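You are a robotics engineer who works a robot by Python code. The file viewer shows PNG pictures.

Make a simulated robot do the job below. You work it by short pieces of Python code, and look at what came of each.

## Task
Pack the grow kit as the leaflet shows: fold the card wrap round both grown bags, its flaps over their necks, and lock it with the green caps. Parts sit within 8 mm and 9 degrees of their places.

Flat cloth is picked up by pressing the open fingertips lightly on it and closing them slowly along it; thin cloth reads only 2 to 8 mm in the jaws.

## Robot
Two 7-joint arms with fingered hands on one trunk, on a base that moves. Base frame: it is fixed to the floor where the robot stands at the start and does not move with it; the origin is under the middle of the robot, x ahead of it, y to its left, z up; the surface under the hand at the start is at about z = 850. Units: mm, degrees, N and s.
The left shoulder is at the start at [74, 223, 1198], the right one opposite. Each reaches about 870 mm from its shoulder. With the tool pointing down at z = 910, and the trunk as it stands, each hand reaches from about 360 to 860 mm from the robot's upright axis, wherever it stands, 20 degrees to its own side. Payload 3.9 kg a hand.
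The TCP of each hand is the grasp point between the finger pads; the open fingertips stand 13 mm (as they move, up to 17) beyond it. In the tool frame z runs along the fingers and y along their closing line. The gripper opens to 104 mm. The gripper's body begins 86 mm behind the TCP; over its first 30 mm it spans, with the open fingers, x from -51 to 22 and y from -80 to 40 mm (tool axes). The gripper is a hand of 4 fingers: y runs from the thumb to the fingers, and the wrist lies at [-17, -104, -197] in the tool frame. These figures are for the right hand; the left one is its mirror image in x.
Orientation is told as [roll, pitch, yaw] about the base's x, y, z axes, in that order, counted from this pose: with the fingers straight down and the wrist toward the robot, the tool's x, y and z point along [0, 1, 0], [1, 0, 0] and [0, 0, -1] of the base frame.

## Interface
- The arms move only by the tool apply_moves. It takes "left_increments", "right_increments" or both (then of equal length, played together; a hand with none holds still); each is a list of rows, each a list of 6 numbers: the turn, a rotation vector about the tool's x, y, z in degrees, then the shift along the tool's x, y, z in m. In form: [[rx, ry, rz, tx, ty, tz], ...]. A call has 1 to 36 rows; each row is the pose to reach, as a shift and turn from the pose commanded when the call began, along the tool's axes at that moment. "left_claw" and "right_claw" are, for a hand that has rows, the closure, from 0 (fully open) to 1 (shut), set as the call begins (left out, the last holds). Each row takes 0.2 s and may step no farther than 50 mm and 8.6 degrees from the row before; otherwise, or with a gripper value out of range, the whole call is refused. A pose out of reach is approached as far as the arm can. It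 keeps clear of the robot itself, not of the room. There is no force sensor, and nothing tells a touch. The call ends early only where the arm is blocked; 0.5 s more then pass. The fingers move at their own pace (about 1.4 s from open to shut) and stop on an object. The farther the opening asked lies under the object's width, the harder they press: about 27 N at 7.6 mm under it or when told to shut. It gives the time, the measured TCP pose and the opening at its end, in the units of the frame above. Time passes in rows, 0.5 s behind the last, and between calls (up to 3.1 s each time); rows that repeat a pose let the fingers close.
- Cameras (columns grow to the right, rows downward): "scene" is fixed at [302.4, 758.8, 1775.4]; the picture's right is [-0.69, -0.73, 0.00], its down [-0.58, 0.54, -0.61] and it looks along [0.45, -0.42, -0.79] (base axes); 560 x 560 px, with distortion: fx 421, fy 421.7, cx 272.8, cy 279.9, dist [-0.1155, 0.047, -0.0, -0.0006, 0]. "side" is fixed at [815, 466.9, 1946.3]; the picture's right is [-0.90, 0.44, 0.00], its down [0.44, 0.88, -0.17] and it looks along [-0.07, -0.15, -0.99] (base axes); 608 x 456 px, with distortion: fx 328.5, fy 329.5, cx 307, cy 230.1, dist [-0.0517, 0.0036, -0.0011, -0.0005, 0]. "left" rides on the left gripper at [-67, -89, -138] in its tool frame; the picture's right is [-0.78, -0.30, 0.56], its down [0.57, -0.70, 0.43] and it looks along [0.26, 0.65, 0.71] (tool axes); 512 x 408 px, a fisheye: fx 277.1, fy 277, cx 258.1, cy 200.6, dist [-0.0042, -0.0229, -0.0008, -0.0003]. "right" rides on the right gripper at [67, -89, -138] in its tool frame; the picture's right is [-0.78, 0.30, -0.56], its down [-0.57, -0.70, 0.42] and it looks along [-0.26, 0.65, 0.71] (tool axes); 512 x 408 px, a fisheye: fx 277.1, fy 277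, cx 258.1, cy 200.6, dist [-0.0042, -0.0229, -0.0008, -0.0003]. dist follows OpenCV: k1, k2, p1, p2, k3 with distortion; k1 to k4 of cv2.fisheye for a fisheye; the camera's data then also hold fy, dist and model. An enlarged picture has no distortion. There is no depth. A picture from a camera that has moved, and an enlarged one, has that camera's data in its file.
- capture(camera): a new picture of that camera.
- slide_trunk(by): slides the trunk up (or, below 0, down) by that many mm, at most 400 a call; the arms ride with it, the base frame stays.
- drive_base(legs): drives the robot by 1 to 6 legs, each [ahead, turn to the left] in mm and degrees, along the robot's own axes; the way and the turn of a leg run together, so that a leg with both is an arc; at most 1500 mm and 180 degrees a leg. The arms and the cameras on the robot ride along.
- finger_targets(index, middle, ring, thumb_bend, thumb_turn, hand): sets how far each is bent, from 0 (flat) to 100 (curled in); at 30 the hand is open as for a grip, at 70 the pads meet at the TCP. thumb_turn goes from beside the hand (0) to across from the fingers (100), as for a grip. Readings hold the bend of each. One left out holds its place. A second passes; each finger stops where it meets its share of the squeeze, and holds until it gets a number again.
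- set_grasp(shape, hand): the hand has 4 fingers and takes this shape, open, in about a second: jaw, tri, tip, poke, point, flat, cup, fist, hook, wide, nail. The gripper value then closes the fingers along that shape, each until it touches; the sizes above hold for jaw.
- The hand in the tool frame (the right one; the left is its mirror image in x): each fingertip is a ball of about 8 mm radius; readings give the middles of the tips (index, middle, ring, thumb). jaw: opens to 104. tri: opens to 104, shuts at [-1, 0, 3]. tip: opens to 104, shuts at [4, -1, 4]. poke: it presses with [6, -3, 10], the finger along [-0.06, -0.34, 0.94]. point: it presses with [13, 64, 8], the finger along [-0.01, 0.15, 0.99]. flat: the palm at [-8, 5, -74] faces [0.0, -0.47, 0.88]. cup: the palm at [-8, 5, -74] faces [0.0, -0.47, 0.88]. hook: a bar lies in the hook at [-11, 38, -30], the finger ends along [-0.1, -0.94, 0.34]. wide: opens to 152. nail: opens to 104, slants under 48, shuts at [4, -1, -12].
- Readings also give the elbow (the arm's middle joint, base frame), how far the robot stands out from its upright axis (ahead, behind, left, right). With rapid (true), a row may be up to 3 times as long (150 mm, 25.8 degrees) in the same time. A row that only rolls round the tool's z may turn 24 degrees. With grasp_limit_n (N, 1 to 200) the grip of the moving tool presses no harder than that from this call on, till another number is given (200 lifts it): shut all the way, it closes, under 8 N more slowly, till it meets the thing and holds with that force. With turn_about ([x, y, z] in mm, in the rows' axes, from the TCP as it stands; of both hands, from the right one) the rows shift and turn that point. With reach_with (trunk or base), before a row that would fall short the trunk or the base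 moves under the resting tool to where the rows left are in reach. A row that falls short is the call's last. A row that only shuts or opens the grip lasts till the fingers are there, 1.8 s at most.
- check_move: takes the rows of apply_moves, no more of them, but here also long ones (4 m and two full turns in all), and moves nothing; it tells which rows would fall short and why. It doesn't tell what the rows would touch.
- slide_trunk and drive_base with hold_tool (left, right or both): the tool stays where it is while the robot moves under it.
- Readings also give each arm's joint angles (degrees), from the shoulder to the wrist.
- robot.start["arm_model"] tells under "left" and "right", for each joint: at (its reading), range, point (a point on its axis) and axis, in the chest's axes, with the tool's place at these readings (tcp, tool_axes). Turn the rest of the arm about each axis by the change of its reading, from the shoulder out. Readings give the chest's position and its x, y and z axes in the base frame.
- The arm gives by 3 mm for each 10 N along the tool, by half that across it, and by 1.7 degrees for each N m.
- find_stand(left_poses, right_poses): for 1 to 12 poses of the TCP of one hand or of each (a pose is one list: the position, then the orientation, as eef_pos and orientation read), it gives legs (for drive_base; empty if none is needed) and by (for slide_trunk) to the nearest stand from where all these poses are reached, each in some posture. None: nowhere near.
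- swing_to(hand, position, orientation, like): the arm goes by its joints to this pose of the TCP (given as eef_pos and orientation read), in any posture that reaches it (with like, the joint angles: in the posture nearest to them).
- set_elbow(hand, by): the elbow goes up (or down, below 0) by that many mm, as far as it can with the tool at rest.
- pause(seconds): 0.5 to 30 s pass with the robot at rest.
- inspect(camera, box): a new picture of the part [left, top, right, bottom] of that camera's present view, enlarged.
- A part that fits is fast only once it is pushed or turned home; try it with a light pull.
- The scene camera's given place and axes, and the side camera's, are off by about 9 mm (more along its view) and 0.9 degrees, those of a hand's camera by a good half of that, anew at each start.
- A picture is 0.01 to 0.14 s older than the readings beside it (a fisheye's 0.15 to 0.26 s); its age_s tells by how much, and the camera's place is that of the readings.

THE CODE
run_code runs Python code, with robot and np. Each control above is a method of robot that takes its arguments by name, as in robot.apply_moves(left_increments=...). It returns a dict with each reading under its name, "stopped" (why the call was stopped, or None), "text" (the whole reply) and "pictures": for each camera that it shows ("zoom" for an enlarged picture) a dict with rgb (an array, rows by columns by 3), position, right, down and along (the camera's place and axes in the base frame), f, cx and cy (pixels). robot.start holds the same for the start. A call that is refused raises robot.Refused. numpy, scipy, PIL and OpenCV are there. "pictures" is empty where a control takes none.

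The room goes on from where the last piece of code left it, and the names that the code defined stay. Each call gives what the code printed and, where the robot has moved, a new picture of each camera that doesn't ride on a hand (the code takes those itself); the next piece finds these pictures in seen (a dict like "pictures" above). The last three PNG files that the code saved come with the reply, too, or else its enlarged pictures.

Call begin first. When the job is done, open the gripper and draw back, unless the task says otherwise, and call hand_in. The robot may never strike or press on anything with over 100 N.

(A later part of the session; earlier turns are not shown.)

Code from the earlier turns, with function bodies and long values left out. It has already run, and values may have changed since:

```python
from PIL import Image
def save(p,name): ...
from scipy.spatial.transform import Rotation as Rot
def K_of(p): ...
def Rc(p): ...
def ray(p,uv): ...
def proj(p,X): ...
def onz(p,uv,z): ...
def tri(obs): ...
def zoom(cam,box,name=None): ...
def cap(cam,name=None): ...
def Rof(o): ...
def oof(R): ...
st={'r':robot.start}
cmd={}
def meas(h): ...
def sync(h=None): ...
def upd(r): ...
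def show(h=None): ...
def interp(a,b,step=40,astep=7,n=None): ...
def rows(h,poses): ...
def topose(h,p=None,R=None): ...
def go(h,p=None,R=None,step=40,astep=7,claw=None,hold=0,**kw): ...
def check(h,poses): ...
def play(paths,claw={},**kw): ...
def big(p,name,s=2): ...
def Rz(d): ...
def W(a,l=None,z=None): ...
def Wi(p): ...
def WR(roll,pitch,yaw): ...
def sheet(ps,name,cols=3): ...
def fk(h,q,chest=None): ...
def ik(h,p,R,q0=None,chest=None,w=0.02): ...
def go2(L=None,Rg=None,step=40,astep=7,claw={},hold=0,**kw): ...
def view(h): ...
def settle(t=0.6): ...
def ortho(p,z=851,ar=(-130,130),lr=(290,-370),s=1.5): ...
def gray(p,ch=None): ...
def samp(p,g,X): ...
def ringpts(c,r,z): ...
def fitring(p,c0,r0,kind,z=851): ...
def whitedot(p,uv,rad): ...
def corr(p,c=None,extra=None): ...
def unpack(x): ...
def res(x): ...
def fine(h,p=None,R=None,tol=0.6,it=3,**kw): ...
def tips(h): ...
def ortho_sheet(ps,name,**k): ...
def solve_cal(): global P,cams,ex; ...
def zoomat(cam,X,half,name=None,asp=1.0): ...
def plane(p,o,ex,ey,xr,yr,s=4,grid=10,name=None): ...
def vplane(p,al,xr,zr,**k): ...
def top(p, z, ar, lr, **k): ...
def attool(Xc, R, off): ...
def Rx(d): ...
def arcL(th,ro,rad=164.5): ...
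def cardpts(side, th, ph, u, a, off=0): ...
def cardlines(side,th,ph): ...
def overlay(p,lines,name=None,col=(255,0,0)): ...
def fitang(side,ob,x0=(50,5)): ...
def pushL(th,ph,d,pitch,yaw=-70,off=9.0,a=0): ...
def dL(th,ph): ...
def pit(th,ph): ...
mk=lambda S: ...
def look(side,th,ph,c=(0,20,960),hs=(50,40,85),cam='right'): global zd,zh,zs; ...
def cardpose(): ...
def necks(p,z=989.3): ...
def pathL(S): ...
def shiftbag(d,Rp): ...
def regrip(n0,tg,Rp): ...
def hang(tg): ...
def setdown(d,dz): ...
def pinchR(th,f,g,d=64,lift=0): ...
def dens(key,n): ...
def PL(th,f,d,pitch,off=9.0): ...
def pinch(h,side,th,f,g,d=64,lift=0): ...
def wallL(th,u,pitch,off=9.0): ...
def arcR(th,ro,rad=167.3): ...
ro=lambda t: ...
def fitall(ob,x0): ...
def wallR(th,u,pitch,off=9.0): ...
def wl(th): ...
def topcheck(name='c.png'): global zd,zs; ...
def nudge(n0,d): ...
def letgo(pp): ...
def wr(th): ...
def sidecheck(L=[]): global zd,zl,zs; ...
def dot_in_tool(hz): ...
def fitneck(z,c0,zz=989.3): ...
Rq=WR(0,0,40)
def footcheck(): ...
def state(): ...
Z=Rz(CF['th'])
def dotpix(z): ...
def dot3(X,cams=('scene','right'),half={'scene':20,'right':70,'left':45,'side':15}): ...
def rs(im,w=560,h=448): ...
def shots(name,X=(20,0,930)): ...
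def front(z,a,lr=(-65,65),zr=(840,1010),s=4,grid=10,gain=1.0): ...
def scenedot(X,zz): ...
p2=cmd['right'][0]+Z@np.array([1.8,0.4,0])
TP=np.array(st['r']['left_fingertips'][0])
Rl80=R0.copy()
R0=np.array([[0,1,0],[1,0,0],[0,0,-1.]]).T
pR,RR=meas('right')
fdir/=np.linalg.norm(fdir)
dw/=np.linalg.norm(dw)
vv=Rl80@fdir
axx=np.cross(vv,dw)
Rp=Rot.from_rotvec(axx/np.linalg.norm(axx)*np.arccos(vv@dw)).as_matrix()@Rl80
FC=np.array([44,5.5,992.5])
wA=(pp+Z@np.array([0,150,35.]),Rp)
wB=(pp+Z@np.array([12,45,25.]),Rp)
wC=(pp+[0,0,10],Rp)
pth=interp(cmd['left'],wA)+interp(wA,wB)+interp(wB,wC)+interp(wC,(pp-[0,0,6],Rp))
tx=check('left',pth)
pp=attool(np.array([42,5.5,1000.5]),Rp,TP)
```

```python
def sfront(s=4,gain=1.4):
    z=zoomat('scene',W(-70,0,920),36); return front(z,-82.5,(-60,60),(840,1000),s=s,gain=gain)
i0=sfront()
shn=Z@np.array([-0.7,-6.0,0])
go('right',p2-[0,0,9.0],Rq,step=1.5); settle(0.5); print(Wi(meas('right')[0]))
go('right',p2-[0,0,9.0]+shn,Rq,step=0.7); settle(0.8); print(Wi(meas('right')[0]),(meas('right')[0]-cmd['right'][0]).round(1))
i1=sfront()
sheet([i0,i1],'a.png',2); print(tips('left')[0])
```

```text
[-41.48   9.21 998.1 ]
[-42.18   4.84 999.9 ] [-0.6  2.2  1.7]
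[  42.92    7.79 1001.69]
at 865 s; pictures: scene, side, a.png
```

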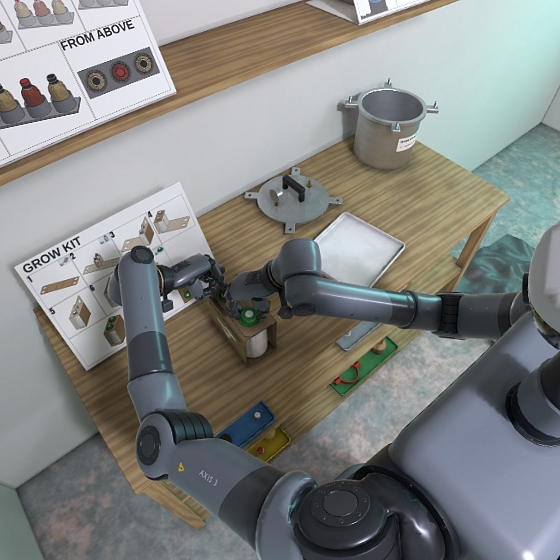

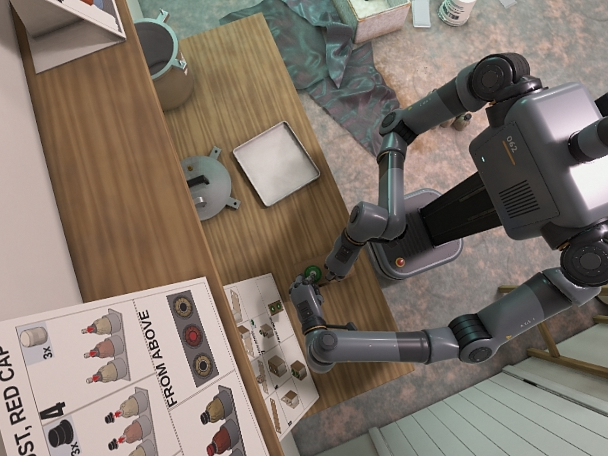

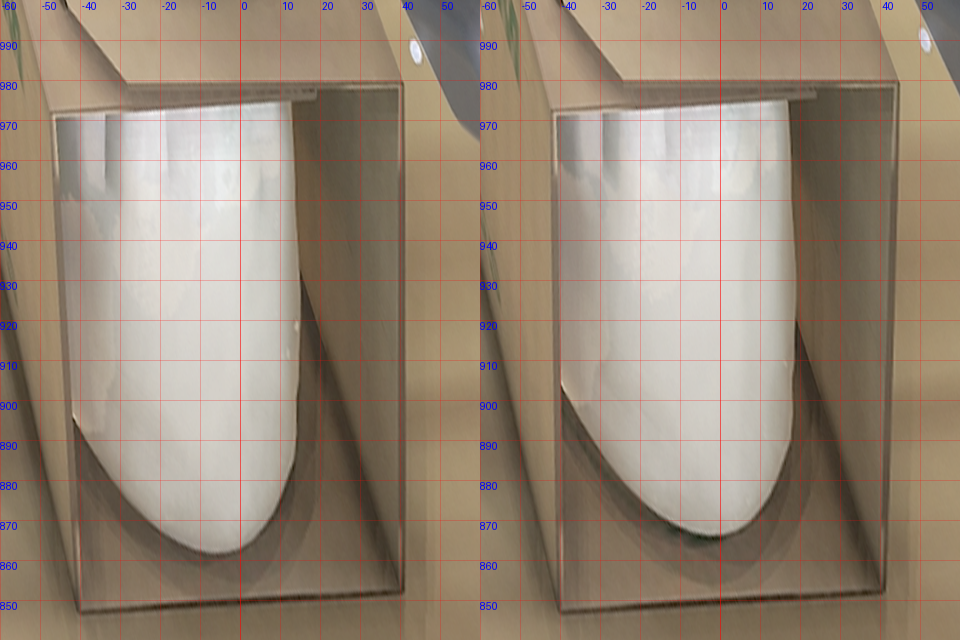

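```python
shn2=Z@np.array([-0.7,-5.0,0])
go('right',p2-[0,0,13.2]+shn2,Rq,step=1.0); settle(0.6); print(Wi(meas('right')[0]),(meas('right')[0]-cmd['right'][0]).round(1))
go('right',claw=0.68,hold=3,grasp_limit_n=25); go('right',claw=0.56,hold=3); print(st['r']['right_finger_gap'],tips('right'))
i0=sfront()
go('left',pp+[0,0,4],Rp,step=2,grasp_limit_n=200); go('left',pp+[0,0,20],Rp,step=8); go('left',*wB,step=15); go('left',*wA,step=25)
pr=cmd['right'][0].copy()
go('right',pr+[0,0,25],Rq,step=6,grasp_limit_n=25); go('right',pr+[0,0,60],Rq,step=20)
go('right',W(-70,-200,1080),WR(0,0,10),step=35); settle(1.0); show()
i1=sfront(); sheet([i0,i1],'a.png',2)
topcheck('c.png')
print(dot3([41,5,992],('scene','side')),dot3([-41,1,992],('scene','side')))
```

```text
[-41.68   3.   994.3 ] [-0.5 -0.7  0.3]
46.4 [[ -24.27   29.85  990.11]
 [ -11.37   13.65  989.71]
 [ -27.71  -24.64 1047.52]
 [ -65.64  -17.42  990.63]]
left pos [816.8, 609.7, 1033.2] ori [-24.2, -20.6, -78.1] gap 0.1 | err [ 0.55 -1.21 -1.89] | elbow [525.7, 794.0, 1204.8] q [55.9, 38.6, -26.2, 45.6, 112.9, -92.1, -59.9]
right pos [640.8, 270.0, 1081.8] ori [-0.2, -0.2, 1.0] gap 46.0 | err [ 1.58 -0.55  1.8 ] | elbow [303.9, 122.4, 1049.3] q [15.4, 27.8, -20.5, 135.0, 17.6, -101.5, 32.7]
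necks [[44.10961547855305, 8.759189303599499], [-38.93657826038543, 4.895961216592696]]
(array([ 38.47,   4.86, 993.98]), [0.0, 0.0], [[40.3, 4.1], [38.4, 4.8]]) (array([-44.42,   0.91, 995.04]), [0.1, 0.1], [[-42.3, -0.1], [-44.9, 0.7]])
at 881 s; pictures: scene, side, a.png, c.png
```

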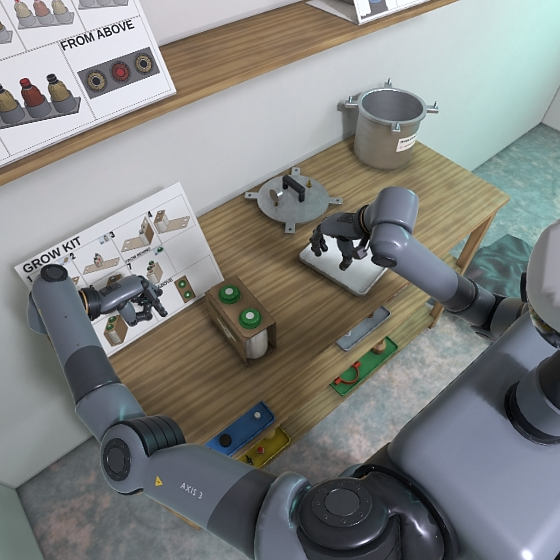

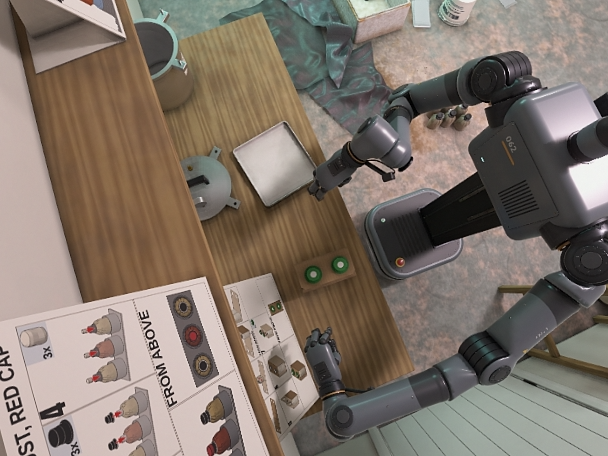

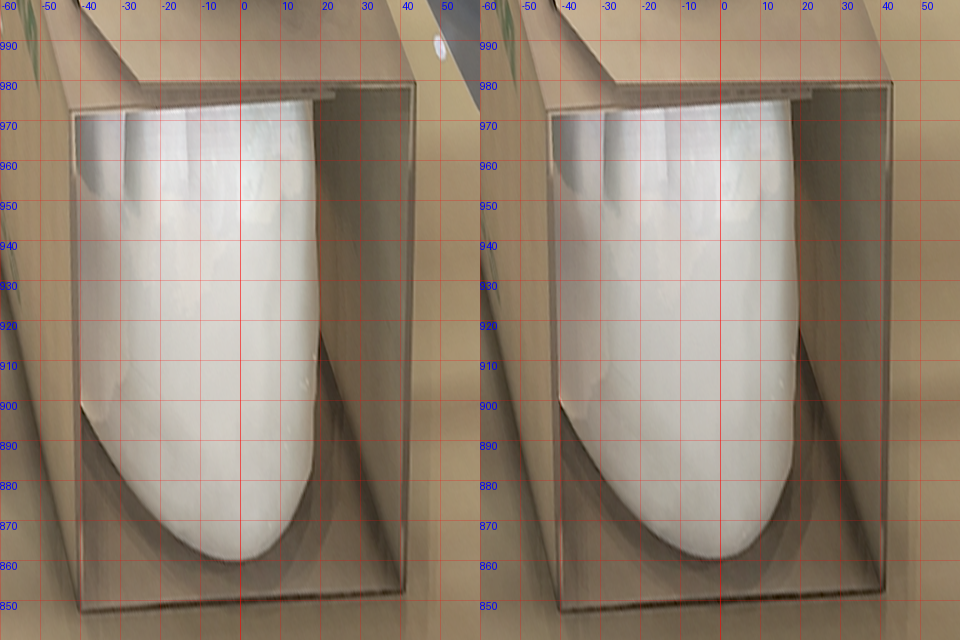

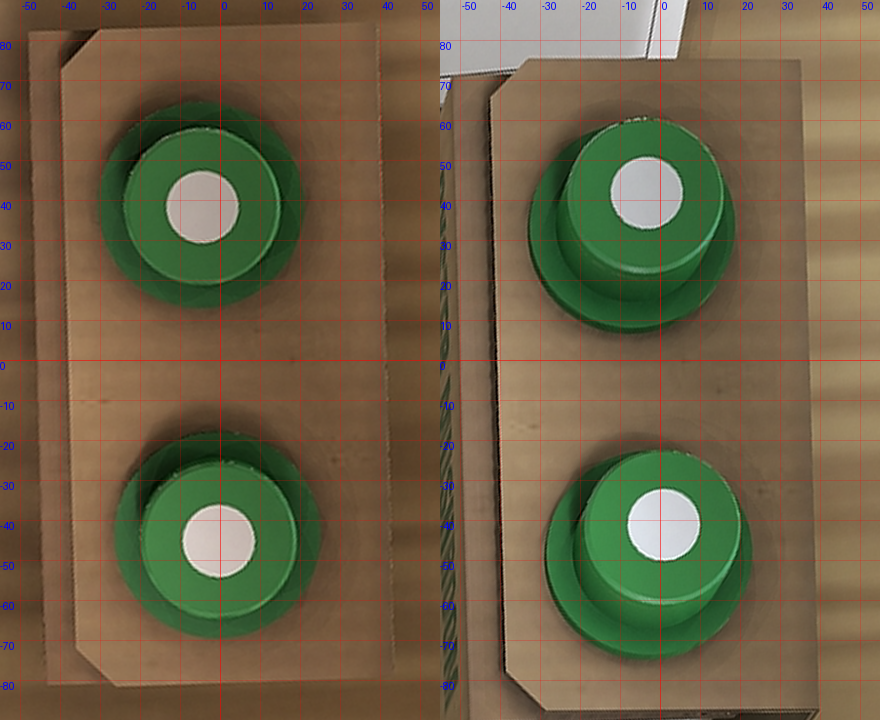

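```python
wD=(W(-110,260,1060),WR(0,-10,-15))
tx=check('left',interp(cmd['left'],wD)); print(tx)
if 'every row' in tx: go('left',*wD,step=30,astep=6)
upd(robot.set_grasp(shape='jaw',hand='left')); upd(robot.set_grasp(shape='jaw',hand='right'))
play({'left':[cmd['left']]*3,'right':[cmd['right']]*3},{'left':0,'right':0},grasp_limit_n=200)
j0=sfront(); d0=(dot3([39,5,992],('scene','side')),dot3([-44,1,992],('scene','side')))
settle(30)
j1=sfront(); d1=(dot3([39,5,992],('scene','side')),dot3([-44,1,992],('scene','side')))
print(d0);print(d1); show(); print(tips('left'),tips('right'))
sheet([j0,j1],'a.png',2)
r=robot.inspect(camera='scene',box=[10,175,230,385]); Image.fromarray(r['pictures']['zoom']['rgb']).resize((1000,954),Image.LANCZOS).save('b.png')
zoomat('scene',W(0,0,920),55,'c.png');
```

```text
every row is in reach
left fingertips at the last pose, as now bent (base frame): [[671.0, 724.0, 1055.0], [667.0, 746.0, 1103.0], [671.0, 765.0, 1110.0], [661.0, 730.0, 1097.0]]
((array([ 38.46,   4.86, 994.  ]), [0.0, 0.0], [[40.3, 4.1], [38.4, 4.8]]), (array([-44.41,   0.9 , 995.04]), [0.1, 0.1], [[-42.3, -0.1], [-44.9, 0.7]]))
((array([ 38.46,   4.86, 994.  ]), [0.0, 0.0], [[40.3, 4.1], [38.4, 4.8]]), (array([-44.41,   0.9 , 995.03]), [0.1, 0.1], [[-42.3, -0.1], [-44.9, 0.7]]))
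left pos [673.6, 730.2, 1058.0] ori [0.1, -10.3, -24.2] gap 103.2 | err [-0.55 -0.77 -2.  ] | elbow [259.5, 988.4, 1287.3] q [-28.0, 88.0, 7.7, 137.4, 47.2, -35.7, 39.2]
right pos [639.7, 269.9, 1079.6] ori [-0.2, -0.2, 1.0] gap 97.3 | err [ 0.48 -0.65 -0.4 ] | elbow [304.5, 123.6, 1048.3] q [15.3, 27.8, -20.7, 134.9, 17.5, -101.3, 32.7]
[[ -57.24  232.91 1065.29]
 [ -50.42  254.59 1064.7 ]
 [ -44.15  277.34 1067.43]
 [-167.45  274.32 1046.06]] [[ -13.24 -178.57 1076.87]
 [  -9.11 -200.69 1075.65]
 [  -4.39 -225.03 1079.63]
 [-128.26 -211.78 1078.09]]
at 923 s; pictures: scene, side, a.png, b.png, c.png
```

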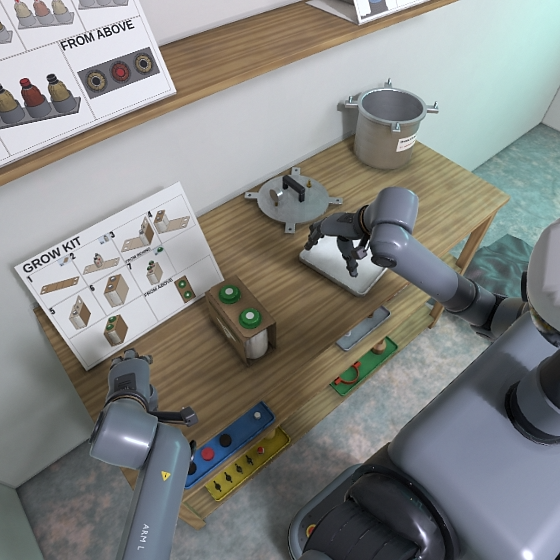

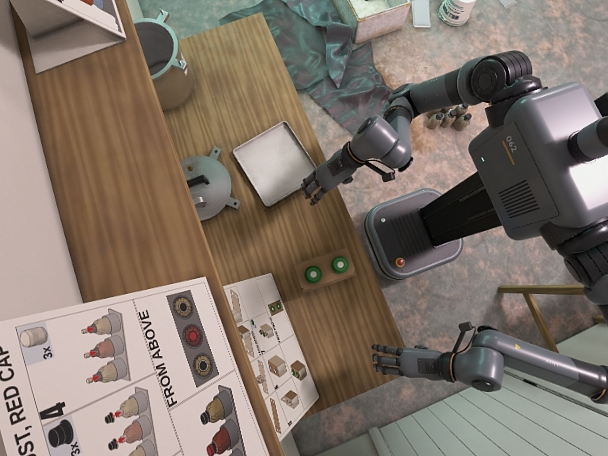

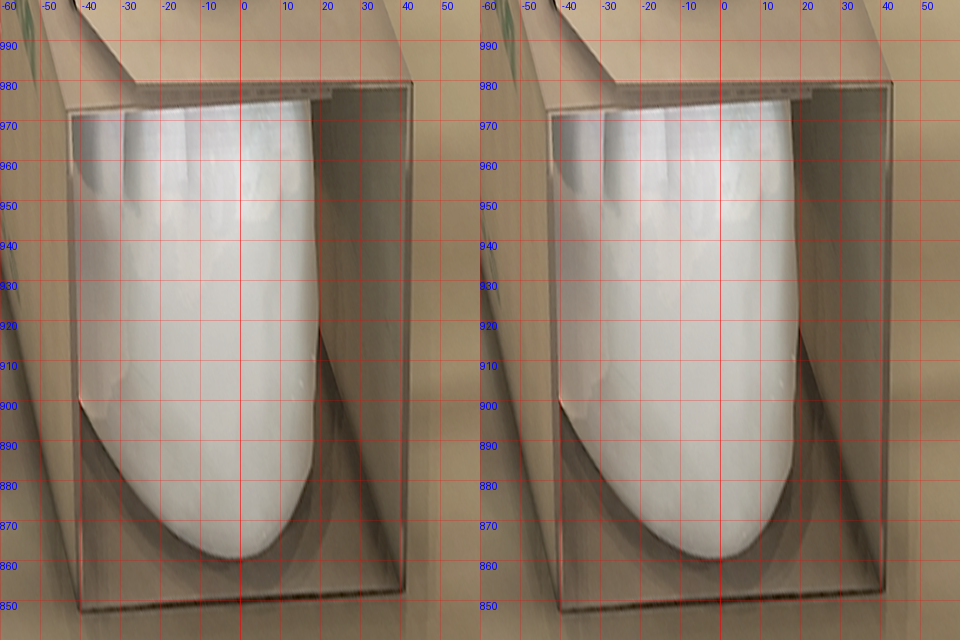

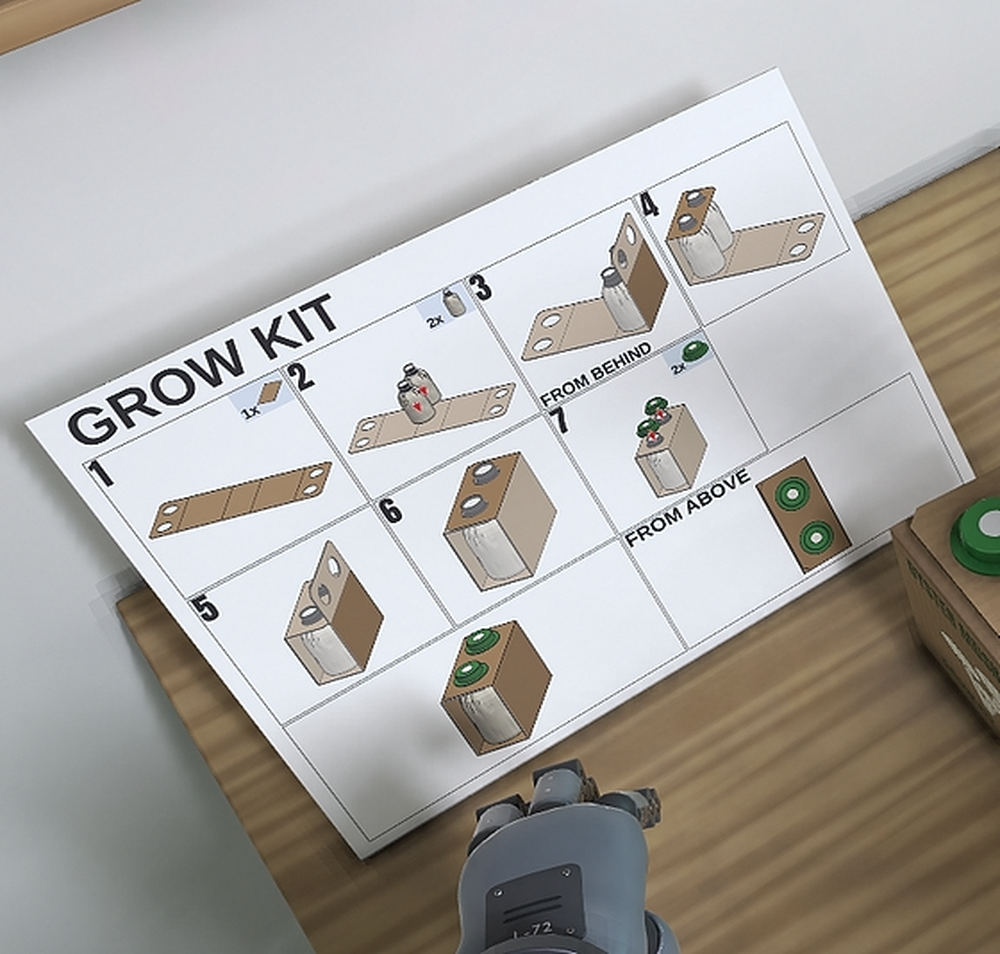

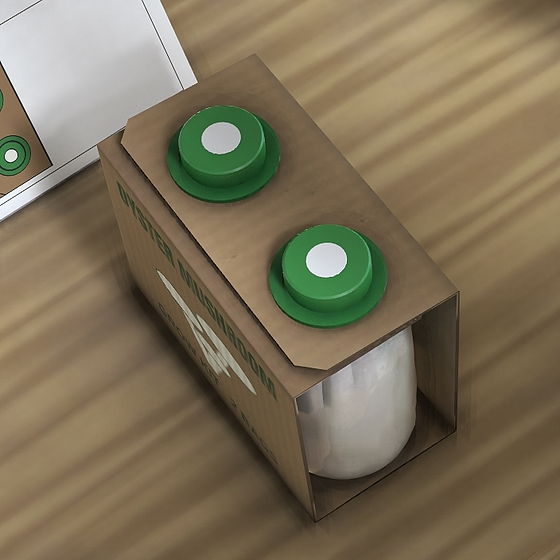

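Request:
hand_in()

```text
Handed in.
```

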